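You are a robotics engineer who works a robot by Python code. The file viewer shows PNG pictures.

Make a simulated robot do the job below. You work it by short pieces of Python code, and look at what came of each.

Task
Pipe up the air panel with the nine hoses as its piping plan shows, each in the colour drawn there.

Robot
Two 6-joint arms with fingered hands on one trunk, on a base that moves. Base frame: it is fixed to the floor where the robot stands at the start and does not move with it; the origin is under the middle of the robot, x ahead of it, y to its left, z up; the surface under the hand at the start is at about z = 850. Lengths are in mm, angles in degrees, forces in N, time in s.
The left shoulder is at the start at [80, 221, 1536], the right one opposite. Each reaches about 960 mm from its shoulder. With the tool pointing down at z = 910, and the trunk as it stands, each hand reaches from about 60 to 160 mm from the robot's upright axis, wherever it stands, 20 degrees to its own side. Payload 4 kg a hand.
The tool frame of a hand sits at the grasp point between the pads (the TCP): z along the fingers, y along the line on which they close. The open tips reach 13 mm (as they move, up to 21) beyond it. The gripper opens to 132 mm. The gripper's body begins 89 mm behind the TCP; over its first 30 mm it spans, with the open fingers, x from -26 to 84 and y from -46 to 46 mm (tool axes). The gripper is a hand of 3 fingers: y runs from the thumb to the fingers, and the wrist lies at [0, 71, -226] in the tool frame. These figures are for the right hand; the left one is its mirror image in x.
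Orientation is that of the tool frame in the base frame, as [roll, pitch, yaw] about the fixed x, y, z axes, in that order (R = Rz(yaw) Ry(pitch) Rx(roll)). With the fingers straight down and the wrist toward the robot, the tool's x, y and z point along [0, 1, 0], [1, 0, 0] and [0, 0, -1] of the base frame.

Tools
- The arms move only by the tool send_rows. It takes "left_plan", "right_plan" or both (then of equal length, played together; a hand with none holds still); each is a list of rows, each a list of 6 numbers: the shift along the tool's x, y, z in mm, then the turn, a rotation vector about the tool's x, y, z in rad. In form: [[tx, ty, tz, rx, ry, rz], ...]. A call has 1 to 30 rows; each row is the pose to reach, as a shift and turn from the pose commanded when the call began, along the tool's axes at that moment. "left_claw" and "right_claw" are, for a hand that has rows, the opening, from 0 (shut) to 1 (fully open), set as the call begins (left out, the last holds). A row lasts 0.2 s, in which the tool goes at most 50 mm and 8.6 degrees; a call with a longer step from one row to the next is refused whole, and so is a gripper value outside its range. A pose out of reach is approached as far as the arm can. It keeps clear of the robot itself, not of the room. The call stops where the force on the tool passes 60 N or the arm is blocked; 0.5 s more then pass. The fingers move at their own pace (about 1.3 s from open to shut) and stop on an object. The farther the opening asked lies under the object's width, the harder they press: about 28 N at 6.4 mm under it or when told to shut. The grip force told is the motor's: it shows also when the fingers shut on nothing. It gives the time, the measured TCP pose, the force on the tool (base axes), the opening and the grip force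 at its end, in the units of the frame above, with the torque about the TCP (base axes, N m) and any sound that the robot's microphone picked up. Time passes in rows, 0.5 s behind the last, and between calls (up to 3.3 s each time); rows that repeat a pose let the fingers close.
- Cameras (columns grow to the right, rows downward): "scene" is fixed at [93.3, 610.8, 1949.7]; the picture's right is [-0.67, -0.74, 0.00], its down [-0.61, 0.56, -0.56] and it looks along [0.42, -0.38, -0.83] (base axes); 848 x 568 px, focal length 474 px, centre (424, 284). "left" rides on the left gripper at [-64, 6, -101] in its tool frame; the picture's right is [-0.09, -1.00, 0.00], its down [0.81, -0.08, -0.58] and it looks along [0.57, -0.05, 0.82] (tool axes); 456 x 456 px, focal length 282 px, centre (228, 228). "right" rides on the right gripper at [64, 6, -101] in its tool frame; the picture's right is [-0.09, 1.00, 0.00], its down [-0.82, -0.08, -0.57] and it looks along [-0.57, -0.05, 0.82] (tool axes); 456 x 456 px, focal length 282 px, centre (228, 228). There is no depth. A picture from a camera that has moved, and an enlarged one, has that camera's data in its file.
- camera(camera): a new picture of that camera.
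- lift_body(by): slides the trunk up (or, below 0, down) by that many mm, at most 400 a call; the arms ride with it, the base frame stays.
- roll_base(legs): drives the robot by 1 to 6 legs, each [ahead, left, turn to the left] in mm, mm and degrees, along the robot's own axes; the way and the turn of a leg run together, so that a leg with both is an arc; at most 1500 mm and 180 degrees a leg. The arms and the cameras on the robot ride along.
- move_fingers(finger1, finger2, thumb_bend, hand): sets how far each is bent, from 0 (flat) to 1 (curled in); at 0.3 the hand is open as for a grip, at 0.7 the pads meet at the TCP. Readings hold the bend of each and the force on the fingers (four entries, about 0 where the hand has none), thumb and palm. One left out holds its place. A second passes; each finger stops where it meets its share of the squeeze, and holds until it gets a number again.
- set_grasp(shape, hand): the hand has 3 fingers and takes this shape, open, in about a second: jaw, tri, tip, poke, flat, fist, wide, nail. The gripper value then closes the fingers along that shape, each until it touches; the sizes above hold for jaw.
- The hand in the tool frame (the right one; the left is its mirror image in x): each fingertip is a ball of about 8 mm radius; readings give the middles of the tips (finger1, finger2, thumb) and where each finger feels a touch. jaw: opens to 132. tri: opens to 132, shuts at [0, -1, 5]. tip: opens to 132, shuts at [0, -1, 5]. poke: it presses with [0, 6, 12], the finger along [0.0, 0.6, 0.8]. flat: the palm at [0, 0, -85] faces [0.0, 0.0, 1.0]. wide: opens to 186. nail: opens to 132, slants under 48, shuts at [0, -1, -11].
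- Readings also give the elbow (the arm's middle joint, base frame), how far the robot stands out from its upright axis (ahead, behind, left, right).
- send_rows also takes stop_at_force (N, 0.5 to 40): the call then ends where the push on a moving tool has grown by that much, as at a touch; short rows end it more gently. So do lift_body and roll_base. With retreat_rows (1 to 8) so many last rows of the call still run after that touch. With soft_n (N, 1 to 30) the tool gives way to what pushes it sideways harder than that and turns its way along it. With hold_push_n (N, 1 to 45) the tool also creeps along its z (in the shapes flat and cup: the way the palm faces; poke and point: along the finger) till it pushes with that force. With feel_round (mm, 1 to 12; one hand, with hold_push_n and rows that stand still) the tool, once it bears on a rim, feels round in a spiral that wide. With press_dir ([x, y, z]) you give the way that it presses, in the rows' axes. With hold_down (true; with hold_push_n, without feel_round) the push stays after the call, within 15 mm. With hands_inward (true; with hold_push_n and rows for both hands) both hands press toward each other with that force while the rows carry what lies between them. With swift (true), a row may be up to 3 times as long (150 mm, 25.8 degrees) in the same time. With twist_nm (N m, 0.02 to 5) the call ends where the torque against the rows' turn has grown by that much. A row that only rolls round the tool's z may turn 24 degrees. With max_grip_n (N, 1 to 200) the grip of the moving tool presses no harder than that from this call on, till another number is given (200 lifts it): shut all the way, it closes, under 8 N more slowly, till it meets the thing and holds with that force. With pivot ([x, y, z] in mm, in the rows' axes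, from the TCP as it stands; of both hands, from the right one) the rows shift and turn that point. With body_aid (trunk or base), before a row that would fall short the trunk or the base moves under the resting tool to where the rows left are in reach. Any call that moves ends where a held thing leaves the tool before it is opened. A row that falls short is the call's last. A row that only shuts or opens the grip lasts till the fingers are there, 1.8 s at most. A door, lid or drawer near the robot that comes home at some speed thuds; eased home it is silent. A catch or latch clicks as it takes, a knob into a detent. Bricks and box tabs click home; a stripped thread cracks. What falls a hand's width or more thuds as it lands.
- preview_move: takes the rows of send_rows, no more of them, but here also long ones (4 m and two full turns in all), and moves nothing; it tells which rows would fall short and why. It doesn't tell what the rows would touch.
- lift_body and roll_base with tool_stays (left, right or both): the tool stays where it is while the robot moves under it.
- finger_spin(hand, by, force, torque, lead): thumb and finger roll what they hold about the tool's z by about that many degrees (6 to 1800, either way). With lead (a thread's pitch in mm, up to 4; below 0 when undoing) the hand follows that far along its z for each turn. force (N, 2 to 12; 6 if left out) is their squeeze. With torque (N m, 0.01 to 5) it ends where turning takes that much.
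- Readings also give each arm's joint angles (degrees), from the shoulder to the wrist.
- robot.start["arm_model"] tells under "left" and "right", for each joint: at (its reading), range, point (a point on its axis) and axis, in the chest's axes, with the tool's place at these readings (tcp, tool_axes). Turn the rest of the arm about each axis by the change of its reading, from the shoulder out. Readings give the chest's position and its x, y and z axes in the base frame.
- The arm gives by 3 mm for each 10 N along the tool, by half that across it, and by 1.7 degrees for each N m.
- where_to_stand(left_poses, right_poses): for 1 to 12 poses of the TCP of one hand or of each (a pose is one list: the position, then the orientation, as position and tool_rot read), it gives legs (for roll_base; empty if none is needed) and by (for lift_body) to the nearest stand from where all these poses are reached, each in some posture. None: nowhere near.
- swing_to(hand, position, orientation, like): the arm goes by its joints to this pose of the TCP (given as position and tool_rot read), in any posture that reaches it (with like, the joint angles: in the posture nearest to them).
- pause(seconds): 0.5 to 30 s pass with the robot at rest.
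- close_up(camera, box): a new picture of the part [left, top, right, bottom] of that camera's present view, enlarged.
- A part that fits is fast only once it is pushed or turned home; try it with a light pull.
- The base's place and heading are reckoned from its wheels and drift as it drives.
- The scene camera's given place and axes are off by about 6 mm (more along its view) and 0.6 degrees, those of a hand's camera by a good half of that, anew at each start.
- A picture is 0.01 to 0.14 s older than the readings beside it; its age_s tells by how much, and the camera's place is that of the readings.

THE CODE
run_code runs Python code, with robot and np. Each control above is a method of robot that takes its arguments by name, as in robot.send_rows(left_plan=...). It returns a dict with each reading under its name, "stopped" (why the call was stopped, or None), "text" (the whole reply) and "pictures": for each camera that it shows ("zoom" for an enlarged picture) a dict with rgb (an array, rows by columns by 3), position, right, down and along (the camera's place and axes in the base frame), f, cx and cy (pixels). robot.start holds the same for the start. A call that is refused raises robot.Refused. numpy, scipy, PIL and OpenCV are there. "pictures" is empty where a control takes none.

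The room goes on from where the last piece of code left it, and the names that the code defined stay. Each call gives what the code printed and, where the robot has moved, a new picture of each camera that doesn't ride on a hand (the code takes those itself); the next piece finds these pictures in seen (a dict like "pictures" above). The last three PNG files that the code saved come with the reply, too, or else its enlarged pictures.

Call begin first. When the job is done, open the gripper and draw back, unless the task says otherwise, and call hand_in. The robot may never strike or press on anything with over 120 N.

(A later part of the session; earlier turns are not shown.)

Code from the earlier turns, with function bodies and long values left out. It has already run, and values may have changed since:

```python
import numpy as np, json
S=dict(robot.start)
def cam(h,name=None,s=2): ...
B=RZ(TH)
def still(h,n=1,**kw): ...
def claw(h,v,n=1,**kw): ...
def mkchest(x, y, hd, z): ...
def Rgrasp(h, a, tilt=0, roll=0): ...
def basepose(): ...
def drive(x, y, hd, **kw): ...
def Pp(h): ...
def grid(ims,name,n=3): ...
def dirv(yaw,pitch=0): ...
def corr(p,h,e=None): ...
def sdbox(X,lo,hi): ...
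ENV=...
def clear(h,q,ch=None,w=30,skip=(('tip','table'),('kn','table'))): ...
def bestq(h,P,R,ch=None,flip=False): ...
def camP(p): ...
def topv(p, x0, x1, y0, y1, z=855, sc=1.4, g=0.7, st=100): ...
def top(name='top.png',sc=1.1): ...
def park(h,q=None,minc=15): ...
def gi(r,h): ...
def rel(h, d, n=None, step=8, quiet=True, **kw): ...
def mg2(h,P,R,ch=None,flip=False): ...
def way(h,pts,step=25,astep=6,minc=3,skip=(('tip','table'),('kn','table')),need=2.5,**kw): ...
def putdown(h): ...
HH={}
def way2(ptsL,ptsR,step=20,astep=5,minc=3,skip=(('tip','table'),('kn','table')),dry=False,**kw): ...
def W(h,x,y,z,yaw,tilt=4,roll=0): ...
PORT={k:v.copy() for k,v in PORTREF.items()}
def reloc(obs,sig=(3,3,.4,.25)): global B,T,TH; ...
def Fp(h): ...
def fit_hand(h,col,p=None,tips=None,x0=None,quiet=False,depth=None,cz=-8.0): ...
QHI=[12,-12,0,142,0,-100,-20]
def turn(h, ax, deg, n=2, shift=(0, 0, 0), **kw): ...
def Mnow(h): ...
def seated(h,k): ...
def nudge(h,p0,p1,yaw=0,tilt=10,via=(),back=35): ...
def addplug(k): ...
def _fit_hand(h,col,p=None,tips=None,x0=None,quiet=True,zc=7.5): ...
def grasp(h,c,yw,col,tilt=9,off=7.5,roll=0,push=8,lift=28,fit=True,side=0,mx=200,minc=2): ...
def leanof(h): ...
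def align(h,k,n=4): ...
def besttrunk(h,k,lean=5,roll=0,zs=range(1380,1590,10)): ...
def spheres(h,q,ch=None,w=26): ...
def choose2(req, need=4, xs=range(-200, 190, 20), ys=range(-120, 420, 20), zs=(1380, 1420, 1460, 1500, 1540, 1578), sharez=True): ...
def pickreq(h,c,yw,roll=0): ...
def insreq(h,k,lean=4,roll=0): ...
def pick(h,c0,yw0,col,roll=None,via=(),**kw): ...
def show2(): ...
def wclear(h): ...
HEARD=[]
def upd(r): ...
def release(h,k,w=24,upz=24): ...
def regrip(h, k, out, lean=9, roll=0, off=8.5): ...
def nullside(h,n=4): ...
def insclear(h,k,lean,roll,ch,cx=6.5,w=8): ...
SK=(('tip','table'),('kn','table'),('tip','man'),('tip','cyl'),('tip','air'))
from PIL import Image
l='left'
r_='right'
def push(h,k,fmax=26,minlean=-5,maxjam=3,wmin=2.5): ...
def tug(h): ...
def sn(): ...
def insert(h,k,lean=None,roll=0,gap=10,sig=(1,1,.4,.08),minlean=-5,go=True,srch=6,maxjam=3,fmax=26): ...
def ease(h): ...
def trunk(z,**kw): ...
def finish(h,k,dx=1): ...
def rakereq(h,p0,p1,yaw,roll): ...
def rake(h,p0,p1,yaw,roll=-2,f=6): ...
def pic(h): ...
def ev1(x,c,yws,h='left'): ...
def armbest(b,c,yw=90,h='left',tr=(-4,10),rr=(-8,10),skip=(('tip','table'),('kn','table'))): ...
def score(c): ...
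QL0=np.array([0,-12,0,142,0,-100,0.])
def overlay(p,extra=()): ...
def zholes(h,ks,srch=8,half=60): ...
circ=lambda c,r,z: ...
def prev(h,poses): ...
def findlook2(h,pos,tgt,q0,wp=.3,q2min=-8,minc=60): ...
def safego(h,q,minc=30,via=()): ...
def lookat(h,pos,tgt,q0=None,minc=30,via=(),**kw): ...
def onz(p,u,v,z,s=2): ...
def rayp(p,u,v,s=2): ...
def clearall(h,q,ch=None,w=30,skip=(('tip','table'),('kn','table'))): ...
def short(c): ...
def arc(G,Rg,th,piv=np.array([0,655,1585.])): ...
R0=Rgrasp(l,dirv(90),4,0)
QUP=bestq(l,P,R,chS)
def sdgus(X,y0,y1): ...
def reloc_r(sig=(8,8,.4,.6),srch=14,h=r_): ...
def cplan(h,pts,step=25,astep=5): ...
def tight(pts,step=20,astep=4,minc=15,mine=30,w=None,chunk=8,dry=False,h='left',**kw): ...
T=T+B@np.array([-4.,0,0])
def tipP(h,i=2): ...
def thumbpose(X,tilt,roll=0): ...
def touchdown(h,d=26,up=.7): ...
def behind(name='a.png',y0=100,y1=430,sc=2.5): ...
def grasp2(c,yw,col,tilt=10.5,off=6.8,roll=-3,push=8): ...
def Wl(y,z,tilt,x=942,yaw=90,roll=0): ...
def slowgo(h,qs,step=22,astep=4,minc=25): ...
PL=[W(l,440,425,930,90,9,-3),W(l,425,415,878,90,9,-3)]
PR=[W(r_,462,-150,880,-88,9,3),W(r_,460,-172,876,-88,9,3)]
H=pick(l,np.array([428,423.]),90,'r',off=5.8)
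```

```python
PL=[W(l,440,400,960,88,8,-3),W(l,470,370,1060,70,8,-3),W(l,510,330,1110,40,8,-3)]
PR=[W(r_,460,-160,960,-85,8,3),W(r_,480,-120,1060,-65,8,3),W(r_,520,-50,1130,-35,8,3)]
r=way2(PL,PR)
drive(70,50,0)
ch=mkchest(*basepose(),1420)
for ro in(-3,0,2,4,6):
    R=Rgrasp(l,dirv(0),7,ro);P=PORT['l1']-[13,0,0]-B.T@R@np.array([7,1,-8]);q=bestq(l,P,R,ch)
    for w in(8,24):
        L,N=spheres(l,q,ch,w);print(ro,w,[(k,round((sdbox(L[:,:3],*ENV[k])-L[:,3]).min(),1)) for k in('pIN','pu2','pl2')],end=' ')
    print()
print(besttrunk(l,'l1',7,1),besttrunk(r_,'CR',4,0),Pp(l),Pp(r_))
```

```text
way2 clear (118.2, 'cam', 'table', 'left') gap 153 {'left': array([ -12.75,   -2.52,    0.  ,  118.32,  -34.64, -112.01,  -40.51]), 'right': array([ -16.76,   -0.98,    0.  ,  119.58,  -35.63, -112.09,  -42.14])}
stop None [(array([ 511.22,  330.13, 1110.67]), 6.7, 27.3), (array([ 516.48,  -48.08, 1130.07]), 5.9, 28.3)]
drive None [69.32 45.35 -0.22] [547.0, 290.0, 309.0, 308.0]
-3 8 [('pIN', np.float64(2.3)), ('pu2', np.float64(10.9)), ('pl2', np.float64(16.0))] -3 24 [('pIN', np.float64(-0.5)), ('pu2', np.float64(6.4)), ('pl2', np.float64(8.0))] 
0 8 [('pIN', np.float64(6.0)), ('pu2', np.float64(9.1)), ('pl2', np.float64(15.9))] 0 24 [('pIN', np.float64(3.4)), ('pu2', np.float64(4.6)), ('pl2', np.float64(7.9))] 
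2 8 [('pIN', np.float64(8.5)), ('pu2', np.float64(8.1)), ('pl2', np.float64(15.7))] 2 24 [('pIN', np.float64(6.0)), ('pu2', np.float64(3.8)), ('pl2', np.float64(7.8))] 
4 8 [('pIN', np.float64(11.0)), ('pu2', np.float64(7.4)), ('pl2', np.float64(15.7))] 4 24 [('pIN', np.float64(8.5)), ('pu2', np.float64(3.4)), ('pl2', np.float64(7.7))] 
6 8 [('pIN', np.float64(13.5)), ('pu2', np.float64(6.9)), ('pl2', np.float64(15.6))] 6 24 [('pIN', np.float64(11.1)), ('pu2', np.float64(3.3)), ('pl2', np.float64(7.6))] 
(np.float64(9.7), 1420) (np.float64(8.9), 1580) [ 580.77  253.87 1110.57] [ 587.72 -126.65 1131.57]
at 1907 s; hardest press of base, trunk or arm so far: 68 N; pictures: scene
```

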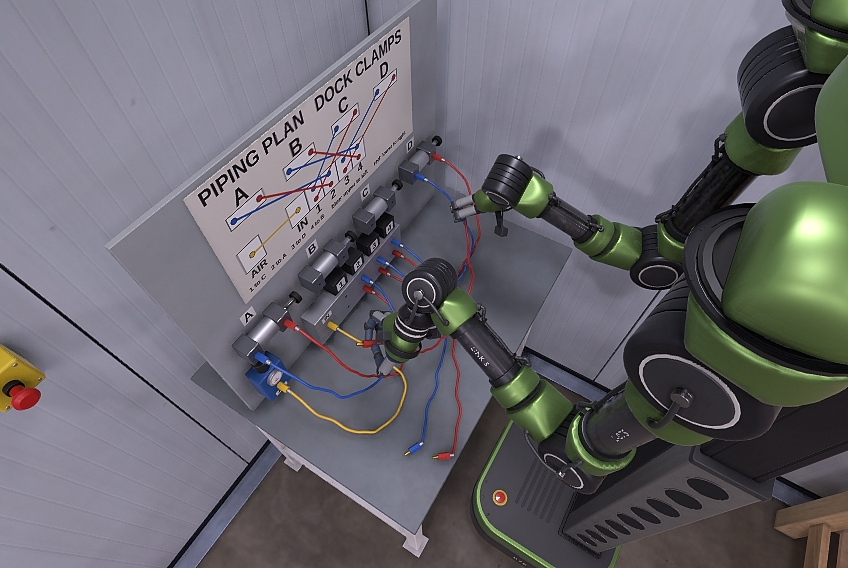

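```python
PL=[W(l,630,205,1090,18,8,-5)]
PR=[W(r_,690,-108,1102,0,8,0)]
r=way2(PL,PR)
ok=insert(r_,'CR',lean=None,roll=0,minlean=-2,sig=(5,5,.4,.4),srch=12);print(ok,HEARD[-2:])
```

```text
way2 clear (63.8, 'kn', 'cyl', 'right') gap 102 {'left': array([ -15.02,   11.48,    0.  ,  100.85,  -37.25, -112.2 ,  -64.89]), 'right': array([ -14.97,   25.31,    0.  ,   82.7 ,  -42.7 , -107.17,  -85.69])}
stop None [(array([ 630.72,  201.42, 1089.87]), 6.7, 28.2), (array([ 691.78, -110.39, 1101.17]), 5.9, 28.1)]
reloc [-0.57  2.08 -0.11 -0.04] [['CR', 'l1']] res 0.3
 CR hole-map [0.53 1.02] r 3.71 sc 0.24 | tip-hole [-11.23   0.52  -0.86] | yaw 0.5 pitch 0.1 | tip in tool [-35.7    0.05  -4.57]
 CR hole-map [1.1  0.13] r 3.70 sc 0.23 | tip-hole [-10.16   0.07  -1.32] | yaw 0.5 pitch 0.0 | tip in tool [-35.7    0.06  -4.57]
 CR hole-map [1.45 0.42] r 3.73 sc 0.24 | tip-hole [-11.44  -0.45   0.18] | yaw 0.4 pitch 0.1 | tip in tool [-35.68   0.05  -4.56]
 approach: stopped True travel [15.65 -1.2   0.4 ] beyond face 4.2 cam [ 4.04  1.04 -0.15] F [-0.51  0.37 -1.8 ] hidden 1.9 []
   heard: snap 1936.6
 push 0.0:1(0,-2|-0.03 w60 e1) 0.1:4(2,-1|-0.04 w59 e2) 0.6:8(-0,1|-0.00 w59 e1) 1.0:11(0,1|-0.06 w58 e1) 2.6:13(-1,2|0.03 w57 e0) 2.5:12(0,0|0.02 w57 e2) 2.9:17(-1,0|0.06 w56 e1) 3.2:18(0,1|0.08 w56 e2) 3.7:24(-1,2|0.08 w55 e1) 4.1:26(-0,2|0.09 w54 e1) 4.5:27(-1,2|0.16 w54 e2) JAM M 0.00 -0.02 4.6:19(-0,1|0.11 w55 e1) 5.4:17(2,-0|0.08 w54 e1) 5.6:20(0,-2|0.08 w53 e1) 5.9:22(-1,1|0.13 w53 e2) 6.5:26(1,2|0.15 w52 e1) 6.8:27(0,2|0.14 w52 e2) JAM M 0.01 -0.02 7.0:21(1,-1|0.11 w50 e0) 7.0:20(-0,-2|0.04 w50 e1) 7.3:23(-1,-2|0.07 w50 e1) 10.8:21(0,-0|0.04 w47 e-0)* TCP [ 755.37 -109.26 1082.87] lean 6.2 wrist clear 46.7
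 tug F [ 7.39  0.53 -0.7 ] moved [1.13 0.59 0.6 ] steps 3
 holds True
True [(1511.2, 'heard: snap'), (1936.6, 'heard: snap')]
at 1947 s; hardest press of base, trunk or arm so far: 68 N; pictures: scene, a.png
```

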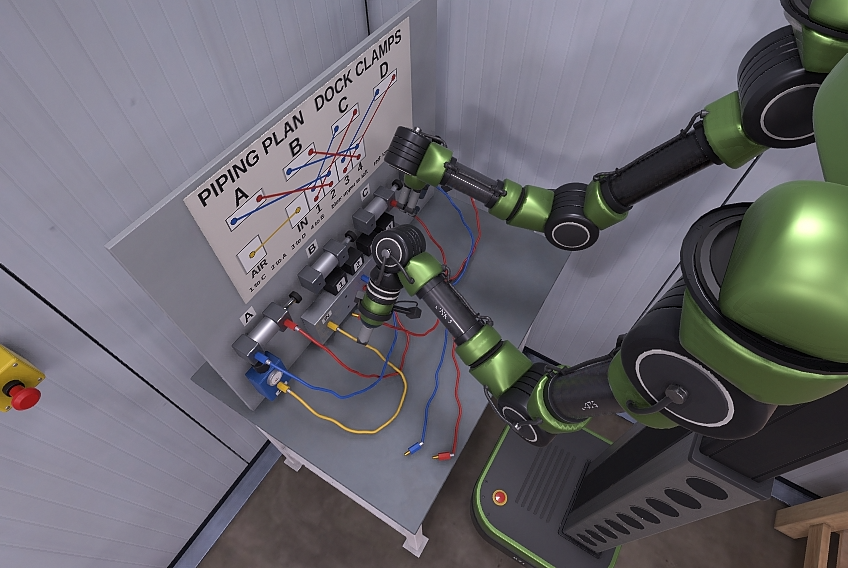

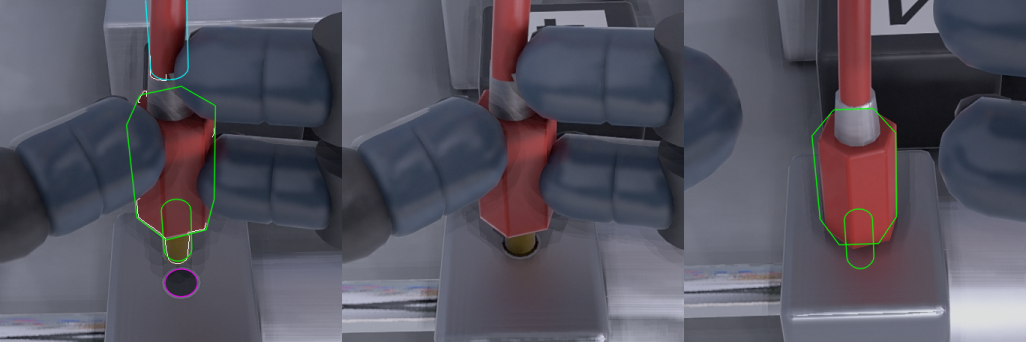

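```python
way(r_,[W(r_,670,-112,1190,0,15)],quiet=True,skip=SK)
QH2=np.array([12,3,0,143,0,-100,-10.]);park(r_,QH2);print(Pp(r_),clear(r_,QH2,mkchest(*basepose(),1420)))
way(l,[W(l,690,125,1075,4,9,0)],quiet=True,skip=SK)
trunk(1480);print(Pp(l));way(l,[W(l,700,118,960,0,9,0)],quiet=True,skip=SK)
trunk(1425,tool_stays='left');print(Pp(l),S['chest position'],Fp(l))
way(l,[W(l,705,116,925,0,9,1)],quiet=True,skip=SK,stop_at_force=6);gi(S,l)
grid([cam(l)['rgb']],'a.png',1)
```

```text
[ 641.35 -267.12 1380.47] (148.4, 'tip', 'pDR')
[690.06 122.9  978.87]
[700.7  119.39 957.47] [66.2, 61.4, 1428.2] [ 0.14 -0.57  0.  ]
  w 6.6 g 27.8 [[-12.0, 11.4, -11.5], [12.0, 13.2, -10.1], [-0.4, -8.8, -15.0]] [9.0, 13.5, 0.1, 0.1, 22.6, 0.0] [[-10.6, 5.1, -7.0], [10.7, 8.1, -7.2], [2.4, -5.0, -9.4]]
at 1959 s; hardest press of base, trunk or arm so far: 68 N; pictures: scene, a.png
```

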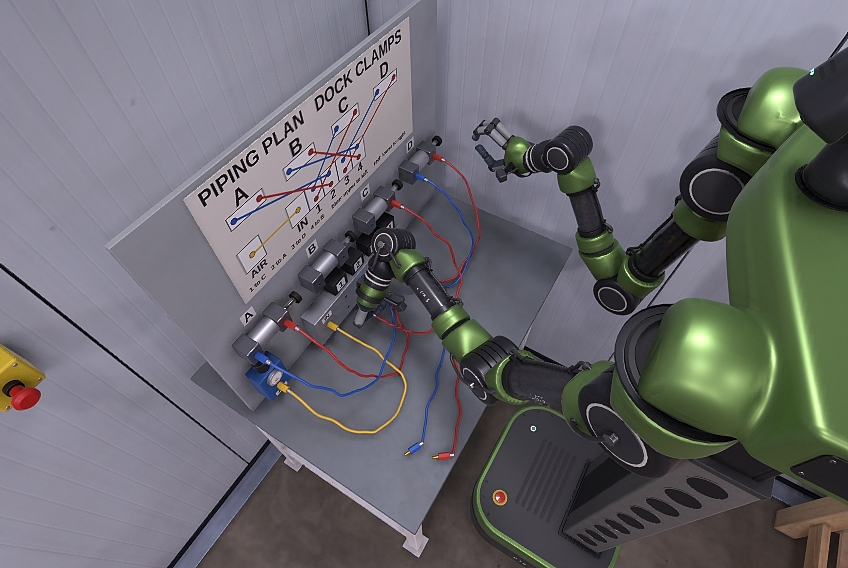

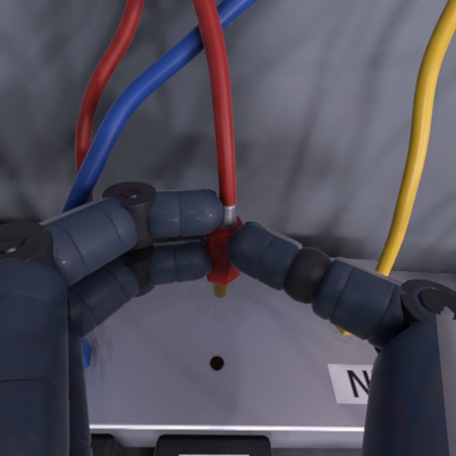

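```python
ok=insert(l,'l1',lean=7,roll=1,minlean=6.5,sig=(2,2,.4,.15),srch=8,maxjam=2,fmax=27);print(ok,HEARD[-2:])
```

```text
reloc [ 0.8   1.58  0.67 -0.01] [['u1', 'l1']] res 0.7
 l1 hole-map [-0.09  1.14] r 3.69 sc 0.24 | tip-hole [-11.11   1.19  -1.68] | yaw -0.2 pitch 4.8 | tip in tool [34.32  1.02 -6.92]
 l1 hole-map [-2.48 -0.61] r 3.74 sc 0.24 | tip-hole [-11.82  -0.29   0.71] | yaw -0.1 pitch 4.9 | tip in tool [34.33  1.01 -6.93]
 l1 hole-map [-1.16 -0.34] r 3.73 sc 0.24 | tip-hole [-12.03  -0.6   -0.35] | yaw -0.1 pitch 4.9 | tip in tool [34.32  1.02 -6.92]
 l1 hole-map [-2.03 -1.58] r 3.80 sc 0.22 | tip-hole [-14.24  -0.51   2.63] | yaw -0.1 pitch 4.9 | tip in tool [34.33  1.01 -6.93]
 approach: stopped True travel [15.    1.41  0.3 ] beyond face 0.8 cam [ 2.34 -1.5   1.28] F [ 0.86  1.09 -0.2 ] hidden 1.0 []
   heard: snap 1988.0
 push 0.0:-0(1,0|-0.00 w16 e1) 0.3:6(1,0|0.04 w16 e0) 1.0:9(2,-0|0.05 w14 e-0) 3.4:10(-0,0|0.06 w12 e-1) 3.9:11(-0,1|0.08 w12 e-1) 3.7:16(0,2|0.07 w11 e-1) 4.2:19(-1,2|0.11 w11 e-1) 6.0:22(-0,2|0.16 w8 e-3) 6.6:25(-2,3|0.19 w8 e-3) 5.0:27(-0,4|0.19 w9 e-1) JAM M 0.05 0.02 5.0:19(-0,0|0.12 w9 e-1) 5.8:17(1,-0|0.12 w7 e-1) 5.9:20(1,1|0.15 w7 e-1) 6.0:24(1,3|0.20 w7 e-1) 7.2:26(1,1|0.16 w6 e-2) 7.7:26(-0,-1|0.18 w5 e-1) 7.1:30(1,-1|0.19 w5 e0) JAM M 0.07 -0.03 7.4:21(1,-2|0.12 w5 e-0) 10.8:16(1,-1|0.14 w2 e-2) LEAN 11.0:15(0,-1|0.18 w5 e-2) 11.1:17(0,0|0.18 w5 e-1) 11.4:22(0,2|0.27 w4 e-2) 13.2:24(0,1|0.21 w2 e-3)* TCP [757.3  115.87 897.2 ] lean 7.0 wrist clear 2.5
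 tug F [ 6.21 -0.57 -5.1 ] moved [-2.53 -0.05  2.4 ] steps 3
 holds True
True [(1936.6, 'heard: snap'), (1988.0, 'heard: snap')]
at 1998 s; hardest press of base, trunk or arm so far: 68 N; pictures: scene, a.png
```

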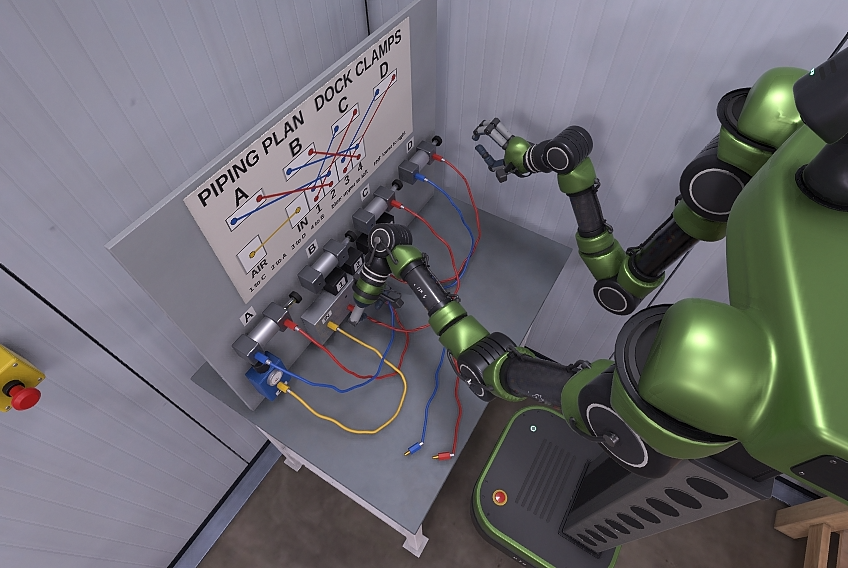

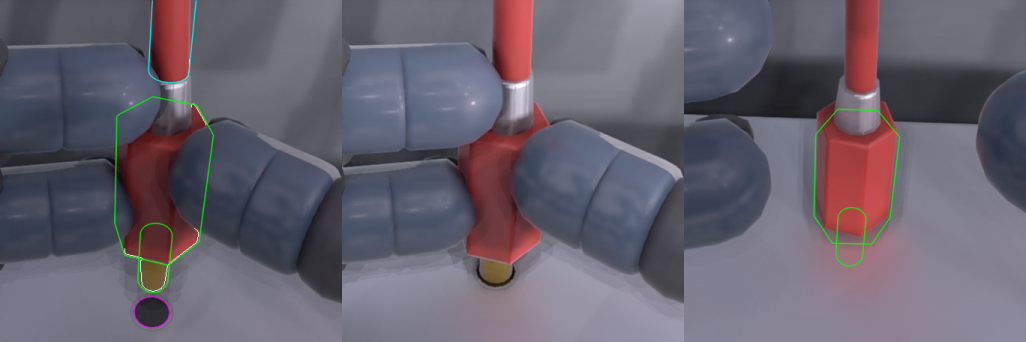

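```python
way(l,[W(l,695,120,1000,0,10,0)],quiet=True,skip=SK);trunk(1585)
way(l,[W(l,600,220,1220,0,20,0)],quiet=True,skip=SK);park(l,QL0);park(r_,QHI)
z=top(sc=1.1)
drive(20,738,0);drive(20,738,-90)
print(safego(l,QUP,via=[[5,45,0,120,20,-95,30]]),S['left_joint angles'])
QRS=np.array([-12,-15,0,129,37,-28,138.]);print(safego(r_,QRS,via=[[0,-12,0,135,20,-70,60]]));claw(r_,1,2)
drive(150,742,-90);still(r_,2)
p=camP(corr(cam(r_),r_));Image.fromarray(overlay(p)).save('a.png')
```

```text
drive None [ 18.27 755.17  -0.57] [522.0, 290.0, 291.0, 330.0]
drive None [ 20.97 732.87 -87.47] [522.0, 290.0, 293.0, 329.0]
(326.7, 'elbow', 'table') [8.7, 93.3, 0.0, 59.7, 48.2, -85.8, 81.5]
(518.5, 'kn', 'table')
drive None [138.02 745.91 -90.57] [859.0, 290.0, 367.0, 304.0]
at 2034 s; hardest press of base, trunk or arm so far: 68 N; pictures: scene, top.png, a.png
```

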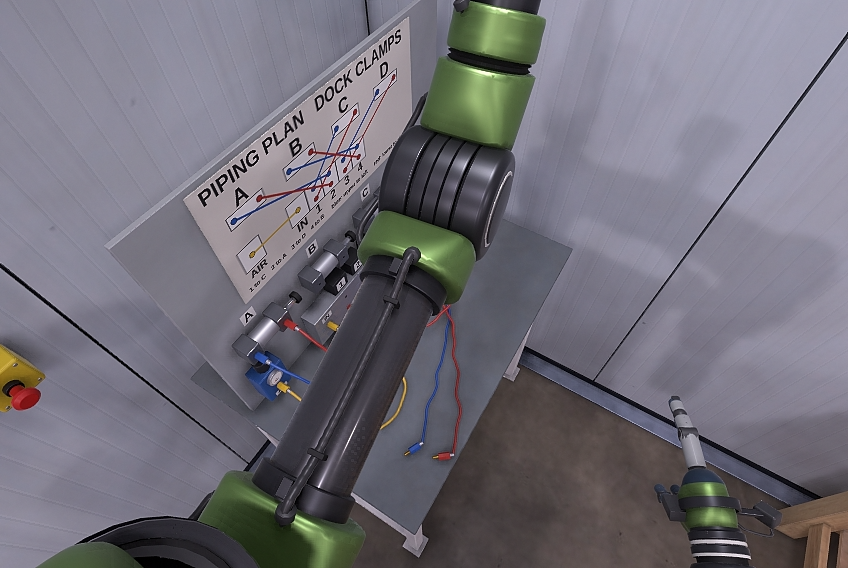

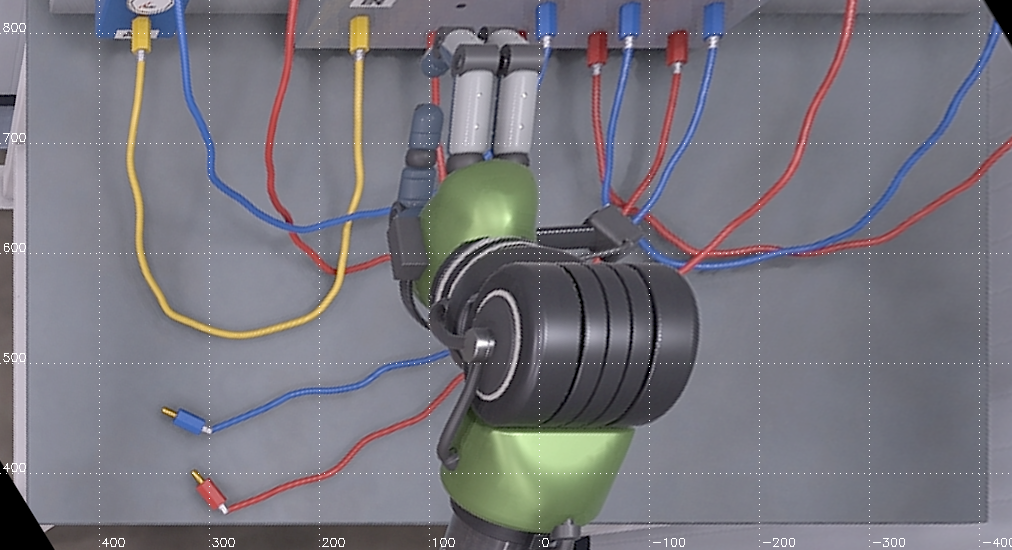

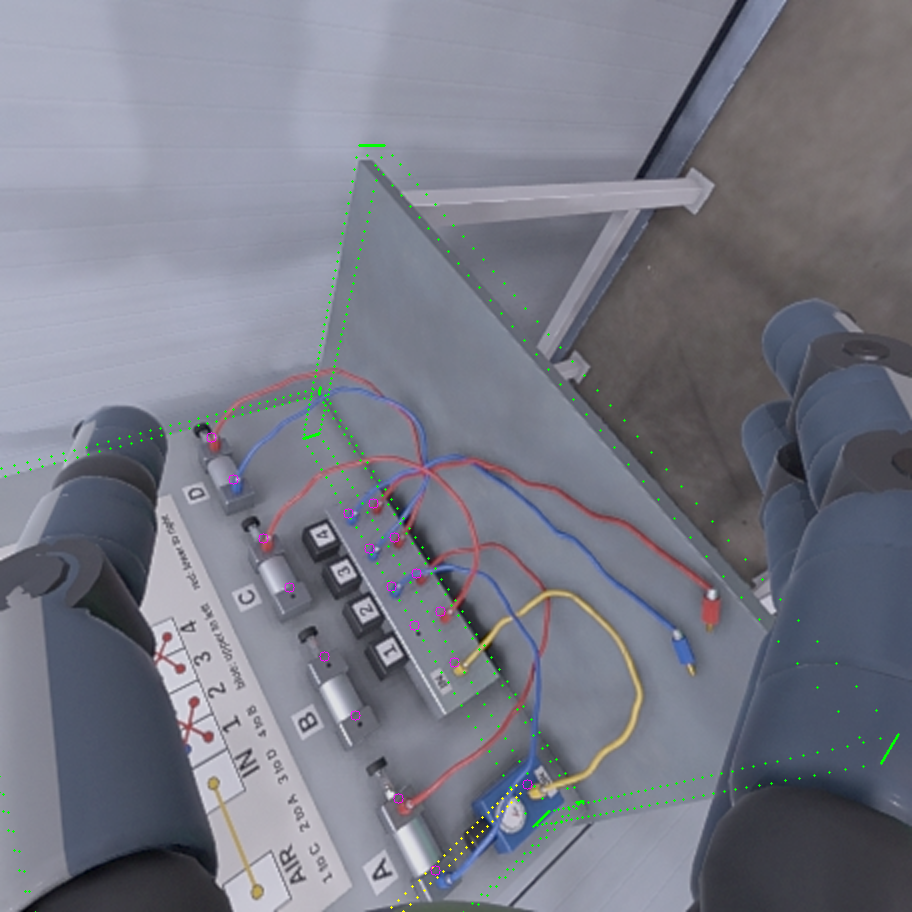

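```python
pb=corr(cam(r_),r_)
PORT['TC']=np.array([352,-410,850.])
o={k:np.array(v)/2 for k,v in dict(BL=(360,724),BR=(329,665),CL=(294,596),u1=(418,633),TC=(360,160)).items()}
reloc([(pb,o)],(30,30,.5,2));del PORT['TC'];print(basepose())
drive(330,740,-90);still(r_,2);p=reloc_r((6,6,.4,.4),10)
drive(480,735,-90);still(r_,2);p=reloc_r((5,5,.4,.4),10);Image.fromarray(overlay(p)).save('a.png')
```

```text
reloc [ 7.76 11.75 -1.05  0.98] [['BL', 'BR', 'CL', 'u1', 'TC']] res 1.0
[142.35 745.06 -91.55]
drive None [338.73 736.74 -90.45] [859.0, 290.0, 364.0, 306.0]
reloc [-3.57 -0.56  0.4  -0.  ] [['BL', 'BR', 'CL', 'u1']] res 0.3
reloc [-0.15  0.02  0.03 -0.  ] [['BL', 'BR', 'CL', 'u1']] res 0.3
base [342.39 737.17 -90.45]
drive None [479.58 733.95 -89.75] [859.0, 290.0, 363.0, 307.0]
reloc [ 1.32  0.76  0.03 -0.05] [['BL', 'BR', 'CL', 'u1']] res 0.2
reloc [ 0.06 -0.01 -0.01 -0.01] [['BL', 'BR', 'CL', 'u1']] res 0.2
base [477.6  732.88 -89.69]
at 2040 s; hardest press of base, trunk or arm so far: 68 N; pictures: scene, a.png
```

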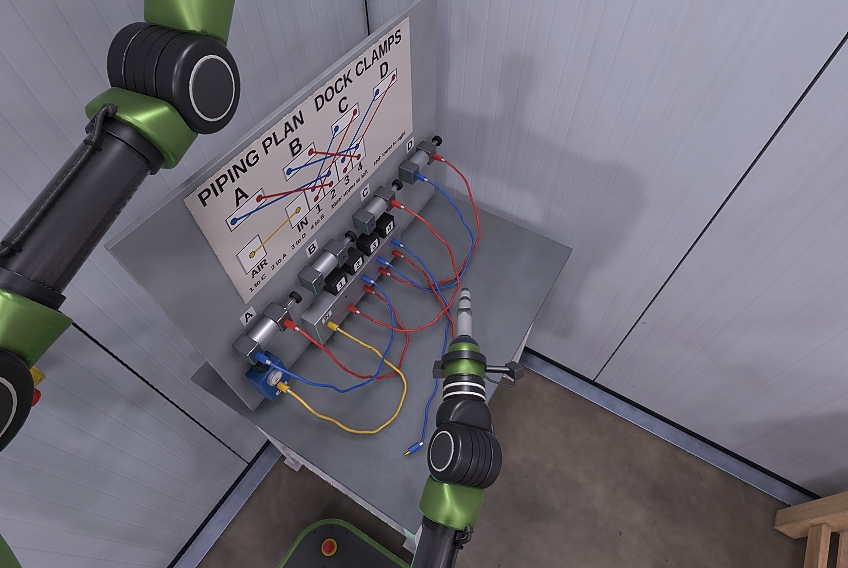

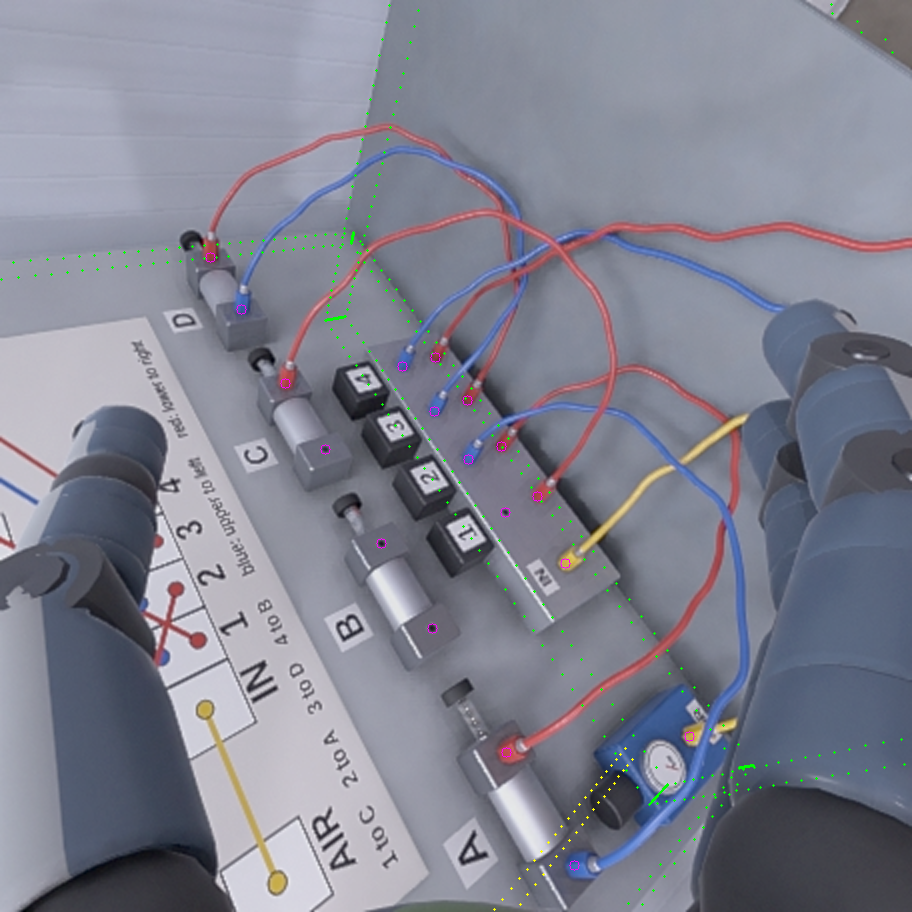

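```python
drive(610,734,-90);still(r_,2);reloc_r((4,4,.4,.3),8)
drive(696,736,-90);still(r_,2);reloc_r((4,4,.4,.3),8)
print(short(clearall(l,np.array(S['left_joint angles']))),S['chest position'],S['left_shape'],S['left_grip_width'])
b=basepose()
if abs(b[0]-699)<8 and abs(b[1]-736)<7 and abs(b[2]+90)<1:
    G0=np.array([940,200,900.])
    r=tight([arc(G0,R0,th) for th in range(72,23,-4)],step=30);print(Pp(l))
    still(l,1);p=camP(corr(cam(l),l));Image.fromarray(topv(p,815,1030,-330,430,z=853,sc=1.4,g=.55,st=50)).save('a.png')
```

```text
drive None [606.95 737.32 -89.99] [860.0, 290.0, 366.0, 304.0]
reloc [ 0.27 -0.87 -0.    0.04] [['BL', 'BR', 'CL', 'u1']] res 0.2
reloc [ 0.03 -0.02 -0.    0.01] [['BL', 'BR', 'CL', 'u1']] res 0.2
base [607.38 738.41 -90.04]
drive None [700.2  734.77 -90.04] [859.0, 290.0, 361.0, 307.0]
reloc [ 0.91 -0.73  0.06 -0.02] [['BL', 'BR', 'CL', 'u1']] res 0.3
reloc [ 0.05 -0.03 -0.03 -0.01] [['BL', 'BR', 'CL', 'u1']] res 0.3
base [698.81 735.43 -90.02]
wall 45wr conduit 59sh [451.2, 914.9, 1584.9] nail 24.8
 path panel 31kn wall 34wr conduit 59sh gus 43el q [  9.  43.   0.  57.  42. -88.  77.]
[ 942.5   -41.69 1145.67]
at 2055 s; hardest press of base, trunk or arm so far: 68 N; pictures: scene, a.png
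```

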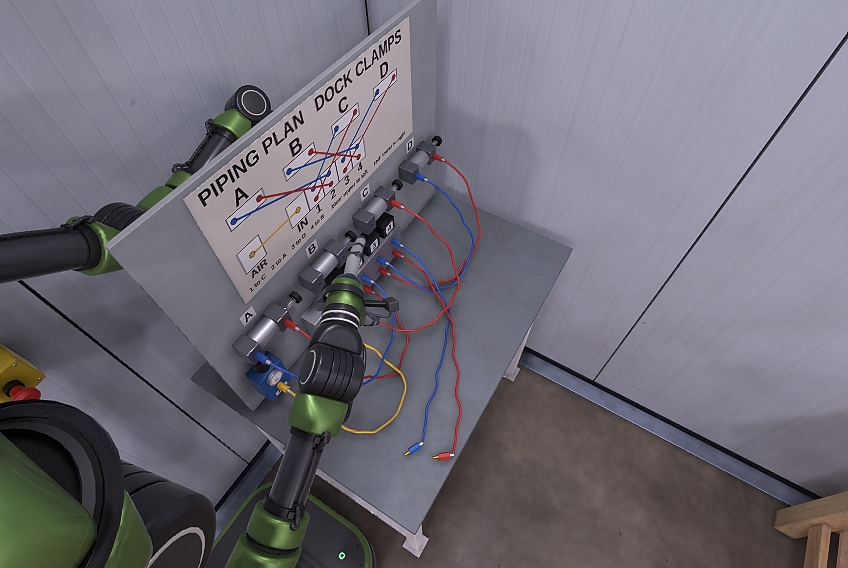

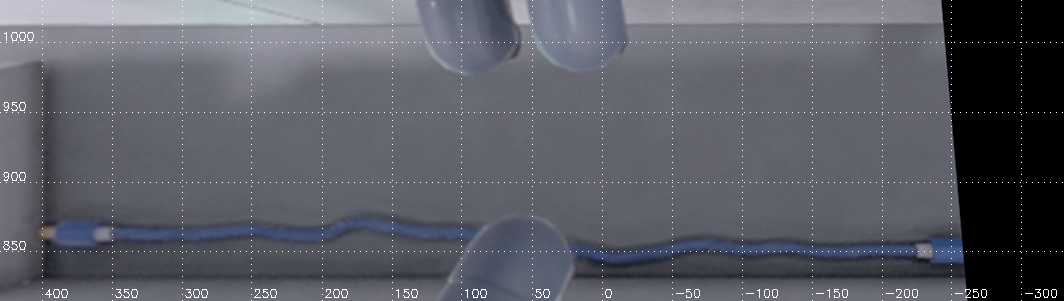

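```python
T=T+B@np.array([-6.,0,0]);print(basepose())
r=tight([arc(np.array([943,200,900.]),R0,th) for th in (20,16,12,8)],step=20,chunk=4)
upd(robot.set_grasp(shape='jaw',hand=l));still(l,2)
for i in range(2):r=upd(robot.move_fingers(hand=l,thumb_bend=.3,finger1=.1,finger2=.1))
print(r['left_fingertips'],tipP(l))
r=tight([thumbpose([862,160,905],3),thumbpose([861,172,876],3)],step=12,chunk=4,w=132,minc=10);still(l,1)
print(tipP(l));p=behind(y0=50,y1=430)
```

```text
[704.81 735.43 -90.02]
 path panel 34kn wall 28wr conduit 51sh gus 27el q [ 10.  26.   0.  58.  40. -89.  76.]
[[-12.0, 95.0, -6.1], [11.8, 94.0, -6.2], [0.7, -74.7, 4.4]] [867.49 109.98 965.67]
 path panel 12kn wall 33wr conduit 51sh gus 29el q [  9.  26.   0.  43.  39. -82.  71.]
[862.57 171.45 875.95]
at 2067 s; hardest press of base, trunk or arm so far: 68 N; pictures: scene, a.png
```

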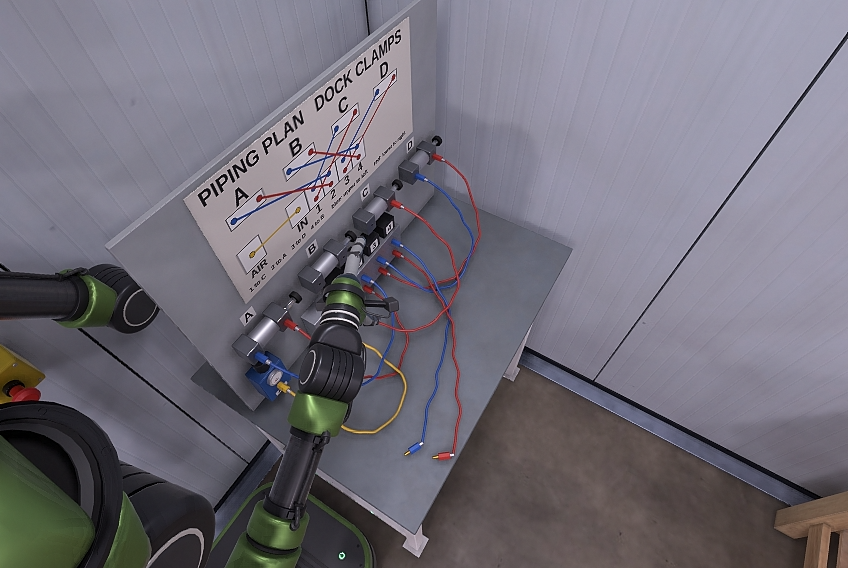

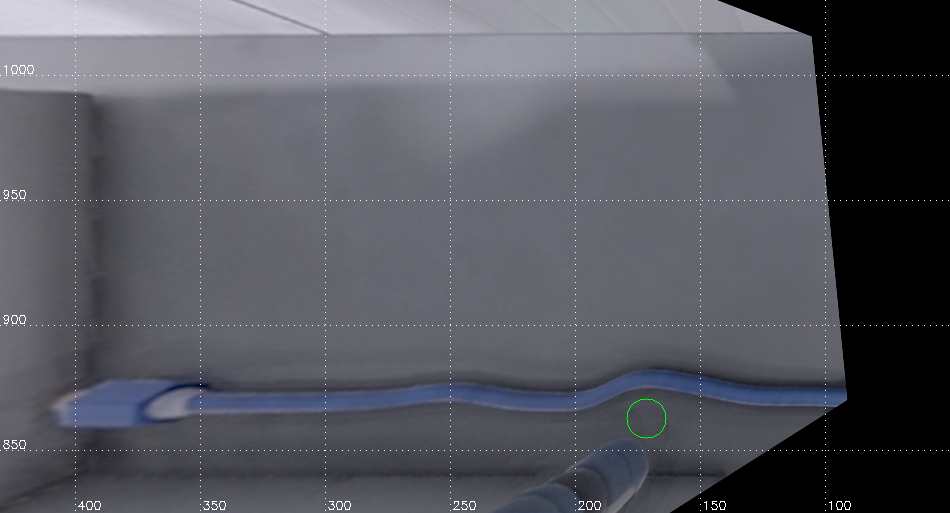

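```python
touchdown(l,up=1.0)
r=rel(l,[13,0,0],step=3,stop_at_force=6);print(r['stopped'],tipP(l))
for tb in (.38,.46,.54,.6):
    r=upd(robot.move_fingers(hand=l,thumb_bend=tb));print(tipP(l),Fp(l),r['left_bend'],r['left_finger forces'])
p=behind(y0=50,y1=430)
```

```text
touch [936.62 170.46 862.87] [862.48 170.28 859.46] True [0.0, 0.0, 0.0, 0.0, 1.8, 0.1]
None [876.2  170.4  857.74]
[876.33 169.96 860.12] [ 0.35 -0.22 -0.1 ] [0.1, 0.11, 0.34] [0.0, 0.0, 0.1, 0.1, 0.0, 0.0]
[888.36 172.57 860.  ] [-0.72 -0.92 -0.5 ] [0.1, 0.11, 0.41] [0.0, 0.0, 0.0, 0.2, 0.0, 0.0]
[921.1  170.35 862.05] [2.68 0.8  6.  ] [0.1, 0.11, 0.55] [0.1, 0.1, 0.0, 0.1, 0.0, 0.0]
[923.55 169.56 861.9 ] [-2.59 -0.52  8.1 ] [0.1, 0.11, 0.59] [0.0, 0.0, 0.0, 0.0, 0.0, 0.0]
at 2078 s; hardest press of base, trunk or arm so far: 68 N; pictures: scene, a.png
```

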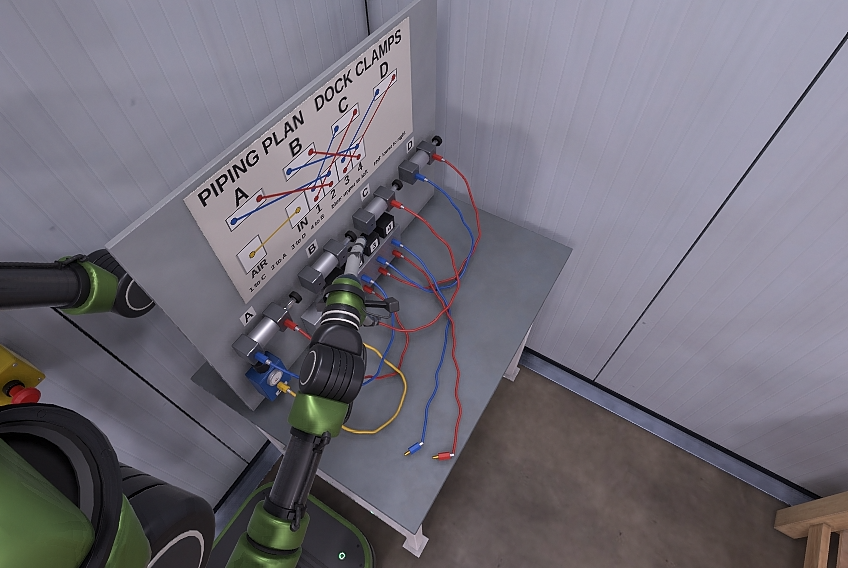

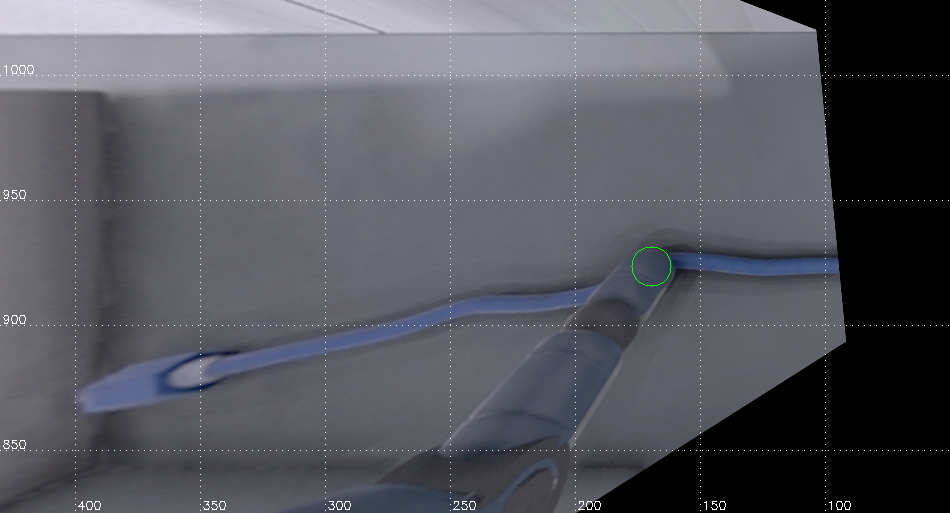

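```python
rel(l,[0,0,.8],1);print(Fp(l))
X=tipP(l);P1,R1=thumbpose(X+[4,-45,-1.2],-2)
r=tight([(P1,R1)],step=5,astep=1,chunk=3,w=60,minc=10);print(tipP(l),Fp(l))
p=behind(y0=50,y1=430)
```

```text
[-1.05  0.66  5.6 ]
Traceback (most recent call last):
  File "code232", line 3, in <module>
    r=tight([(P1,R1)],step=5,astep=1,chunk=3,w=60,minc=10);print(tipP(l),Fp(l))
  File "code203", line 12, in tight
    poses,qs=cplan(h,pts,step,astep);w=S[h+'_grip_width'] if w is None else w
             ~~~~~^^^^^^^^^^^^^^^^^^
  File "code203", line 7, in cplan
    if q2 is None or np.abs(q2-q).max()>30 or margin(h,q2)<.5:raise Exception('joint trouble %s %s %s'%(toP(Pk),q,q2))
                                                              ^^^^^^^^^^^^^^^^^^^^^^^^^^^^^^^^^^^^^^^^^^^^^^^^^^^^^^^^
Exception: joint trouble [953.39 142.48 865.19] [ 11.18  37.16   0.    19.58  41.72 -72.11  60.44] None
at 2078 s; hardest press of base, trunk or arm so far: 68 N; pictures: scene
```

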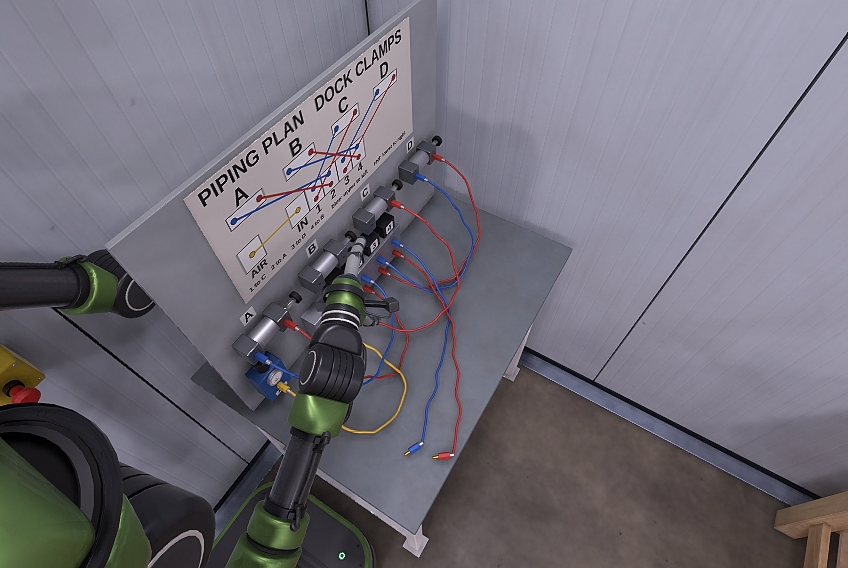

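```python
X=tipP(l);P1,R1=thumbpose(X+[2,-55,-1.0],-11)
r=tight([(P1,R1)],step=5,astep=1.2,chunk=3,w=60,minc=10);print(tipP(l),Fp(l))
p=behind(y0=50,y1=430)
```

```text
path panel 47kn wall 23wr conduit 52sh gus 36el q [ 11.  31.   0.  30.  45. -68.  54.]
[928.05 115.13 862.9 ] [0.15 1.42 3.4 ]
at 2084 s; hardest press of base, trunk or arm so far: 68 N; pictures: scene, a.png
```

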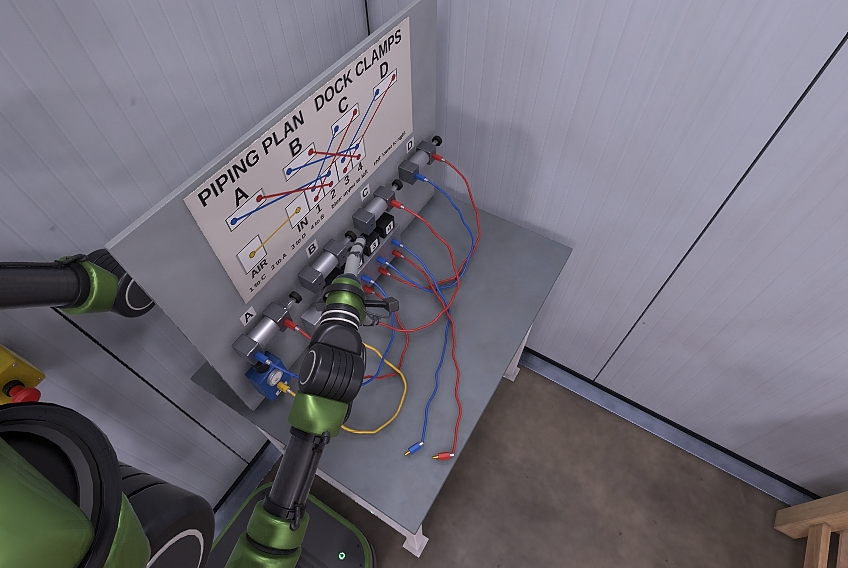

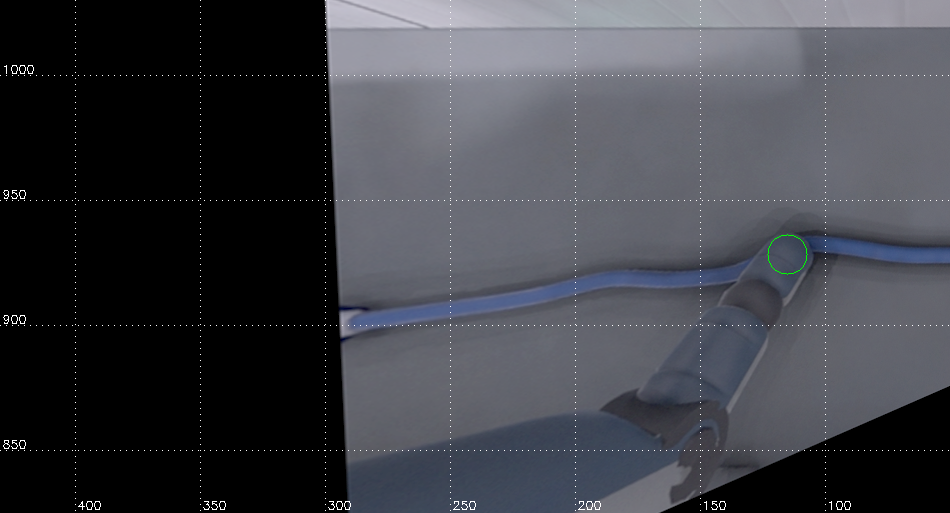

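```python
rel(l,[0,0,14],3)
for i in range(2):r=upd(robot.move_fingers(hand=l,thumb_bend=.56))
r=tight([thumbpose([912,200,895],4),thumbpose([908,243,880],9)],step=12,chunk=4,w=60,minc=10);still(l,1);print(tipP(l))
p=behind(y0=50,y1=430)
```

```text
path panel 35kn wall 26wr estop 47el conduit 52sh ebox 50el gus 29fo q [ 11.  15.   0.  59.  38. -92.  78.]
[909.42 242.25 880.99]
at 2091 s; hardest press of base, trunk or arm so far: 68 N; pictures: scene, a.png
```

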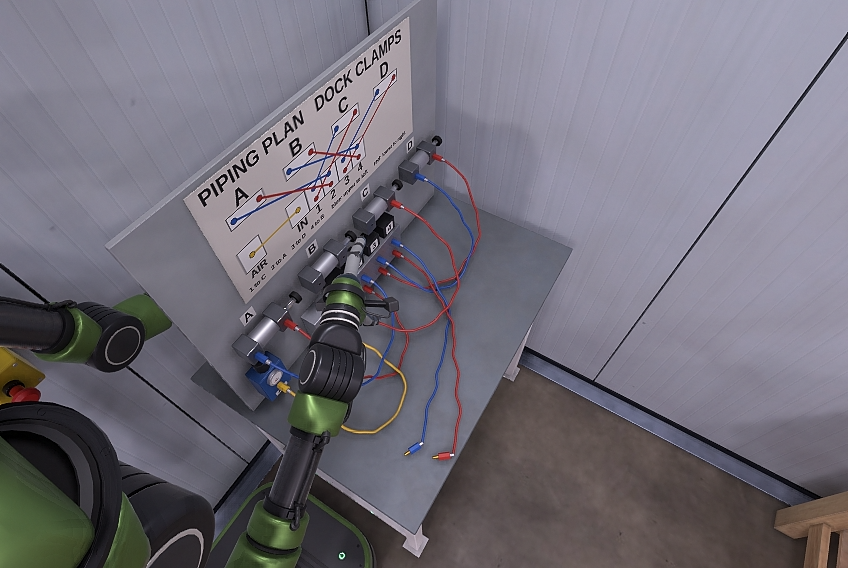

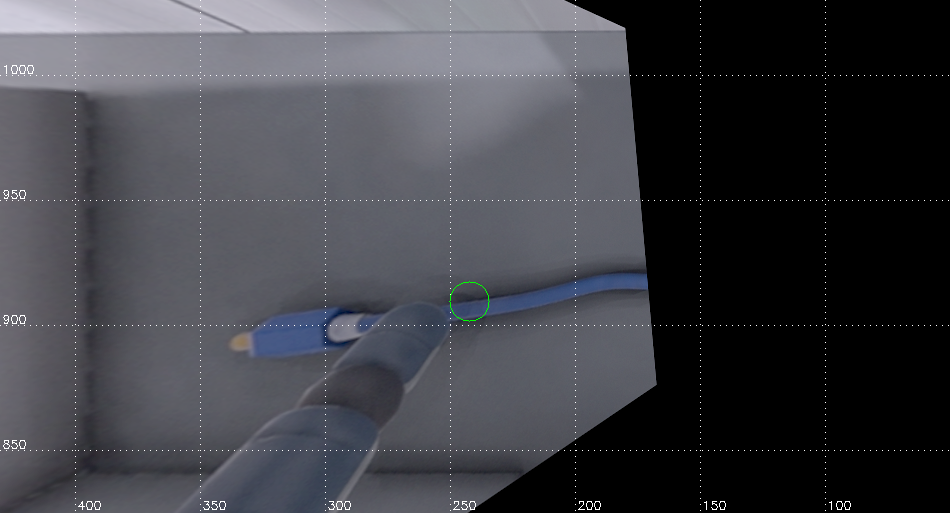

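```python
rel(l,[-3.7,0,0],1)
r=rel(l,[0,0,-22],step=1.5,stop_at_force=2.5);still(l,1);print(tipP(l),Fp(l))
for i in range(5):
    if Fp(l)[2]>3.5:break
    rel(l,[0,0,-.8],2)
print(tipP(l),Fp(l))
r=rel(l,[14,-50,0],step=4);print(tipP(l),Fp(l),short(clearall(l,np.array(S['left_joint angles']),w=60)))
rel(l,[0,0,16],3);still(l,1)
p=behind(y0=50,y1=430)
```

```text
[903.85 243.23 863.09] [0.25 0.13 1.5 ]
[903.63 243.25 862.44] [0.88 0.45 3.7 ]
[918.05 193.66 863.14] [-0.7   0.44  1.6 ] panel 45kn wall 26wr conduit 51sh gus 34el
at 2101 s; hardest press of base, trunk or arm so far: 68 N; pictures: scene, a.png
```

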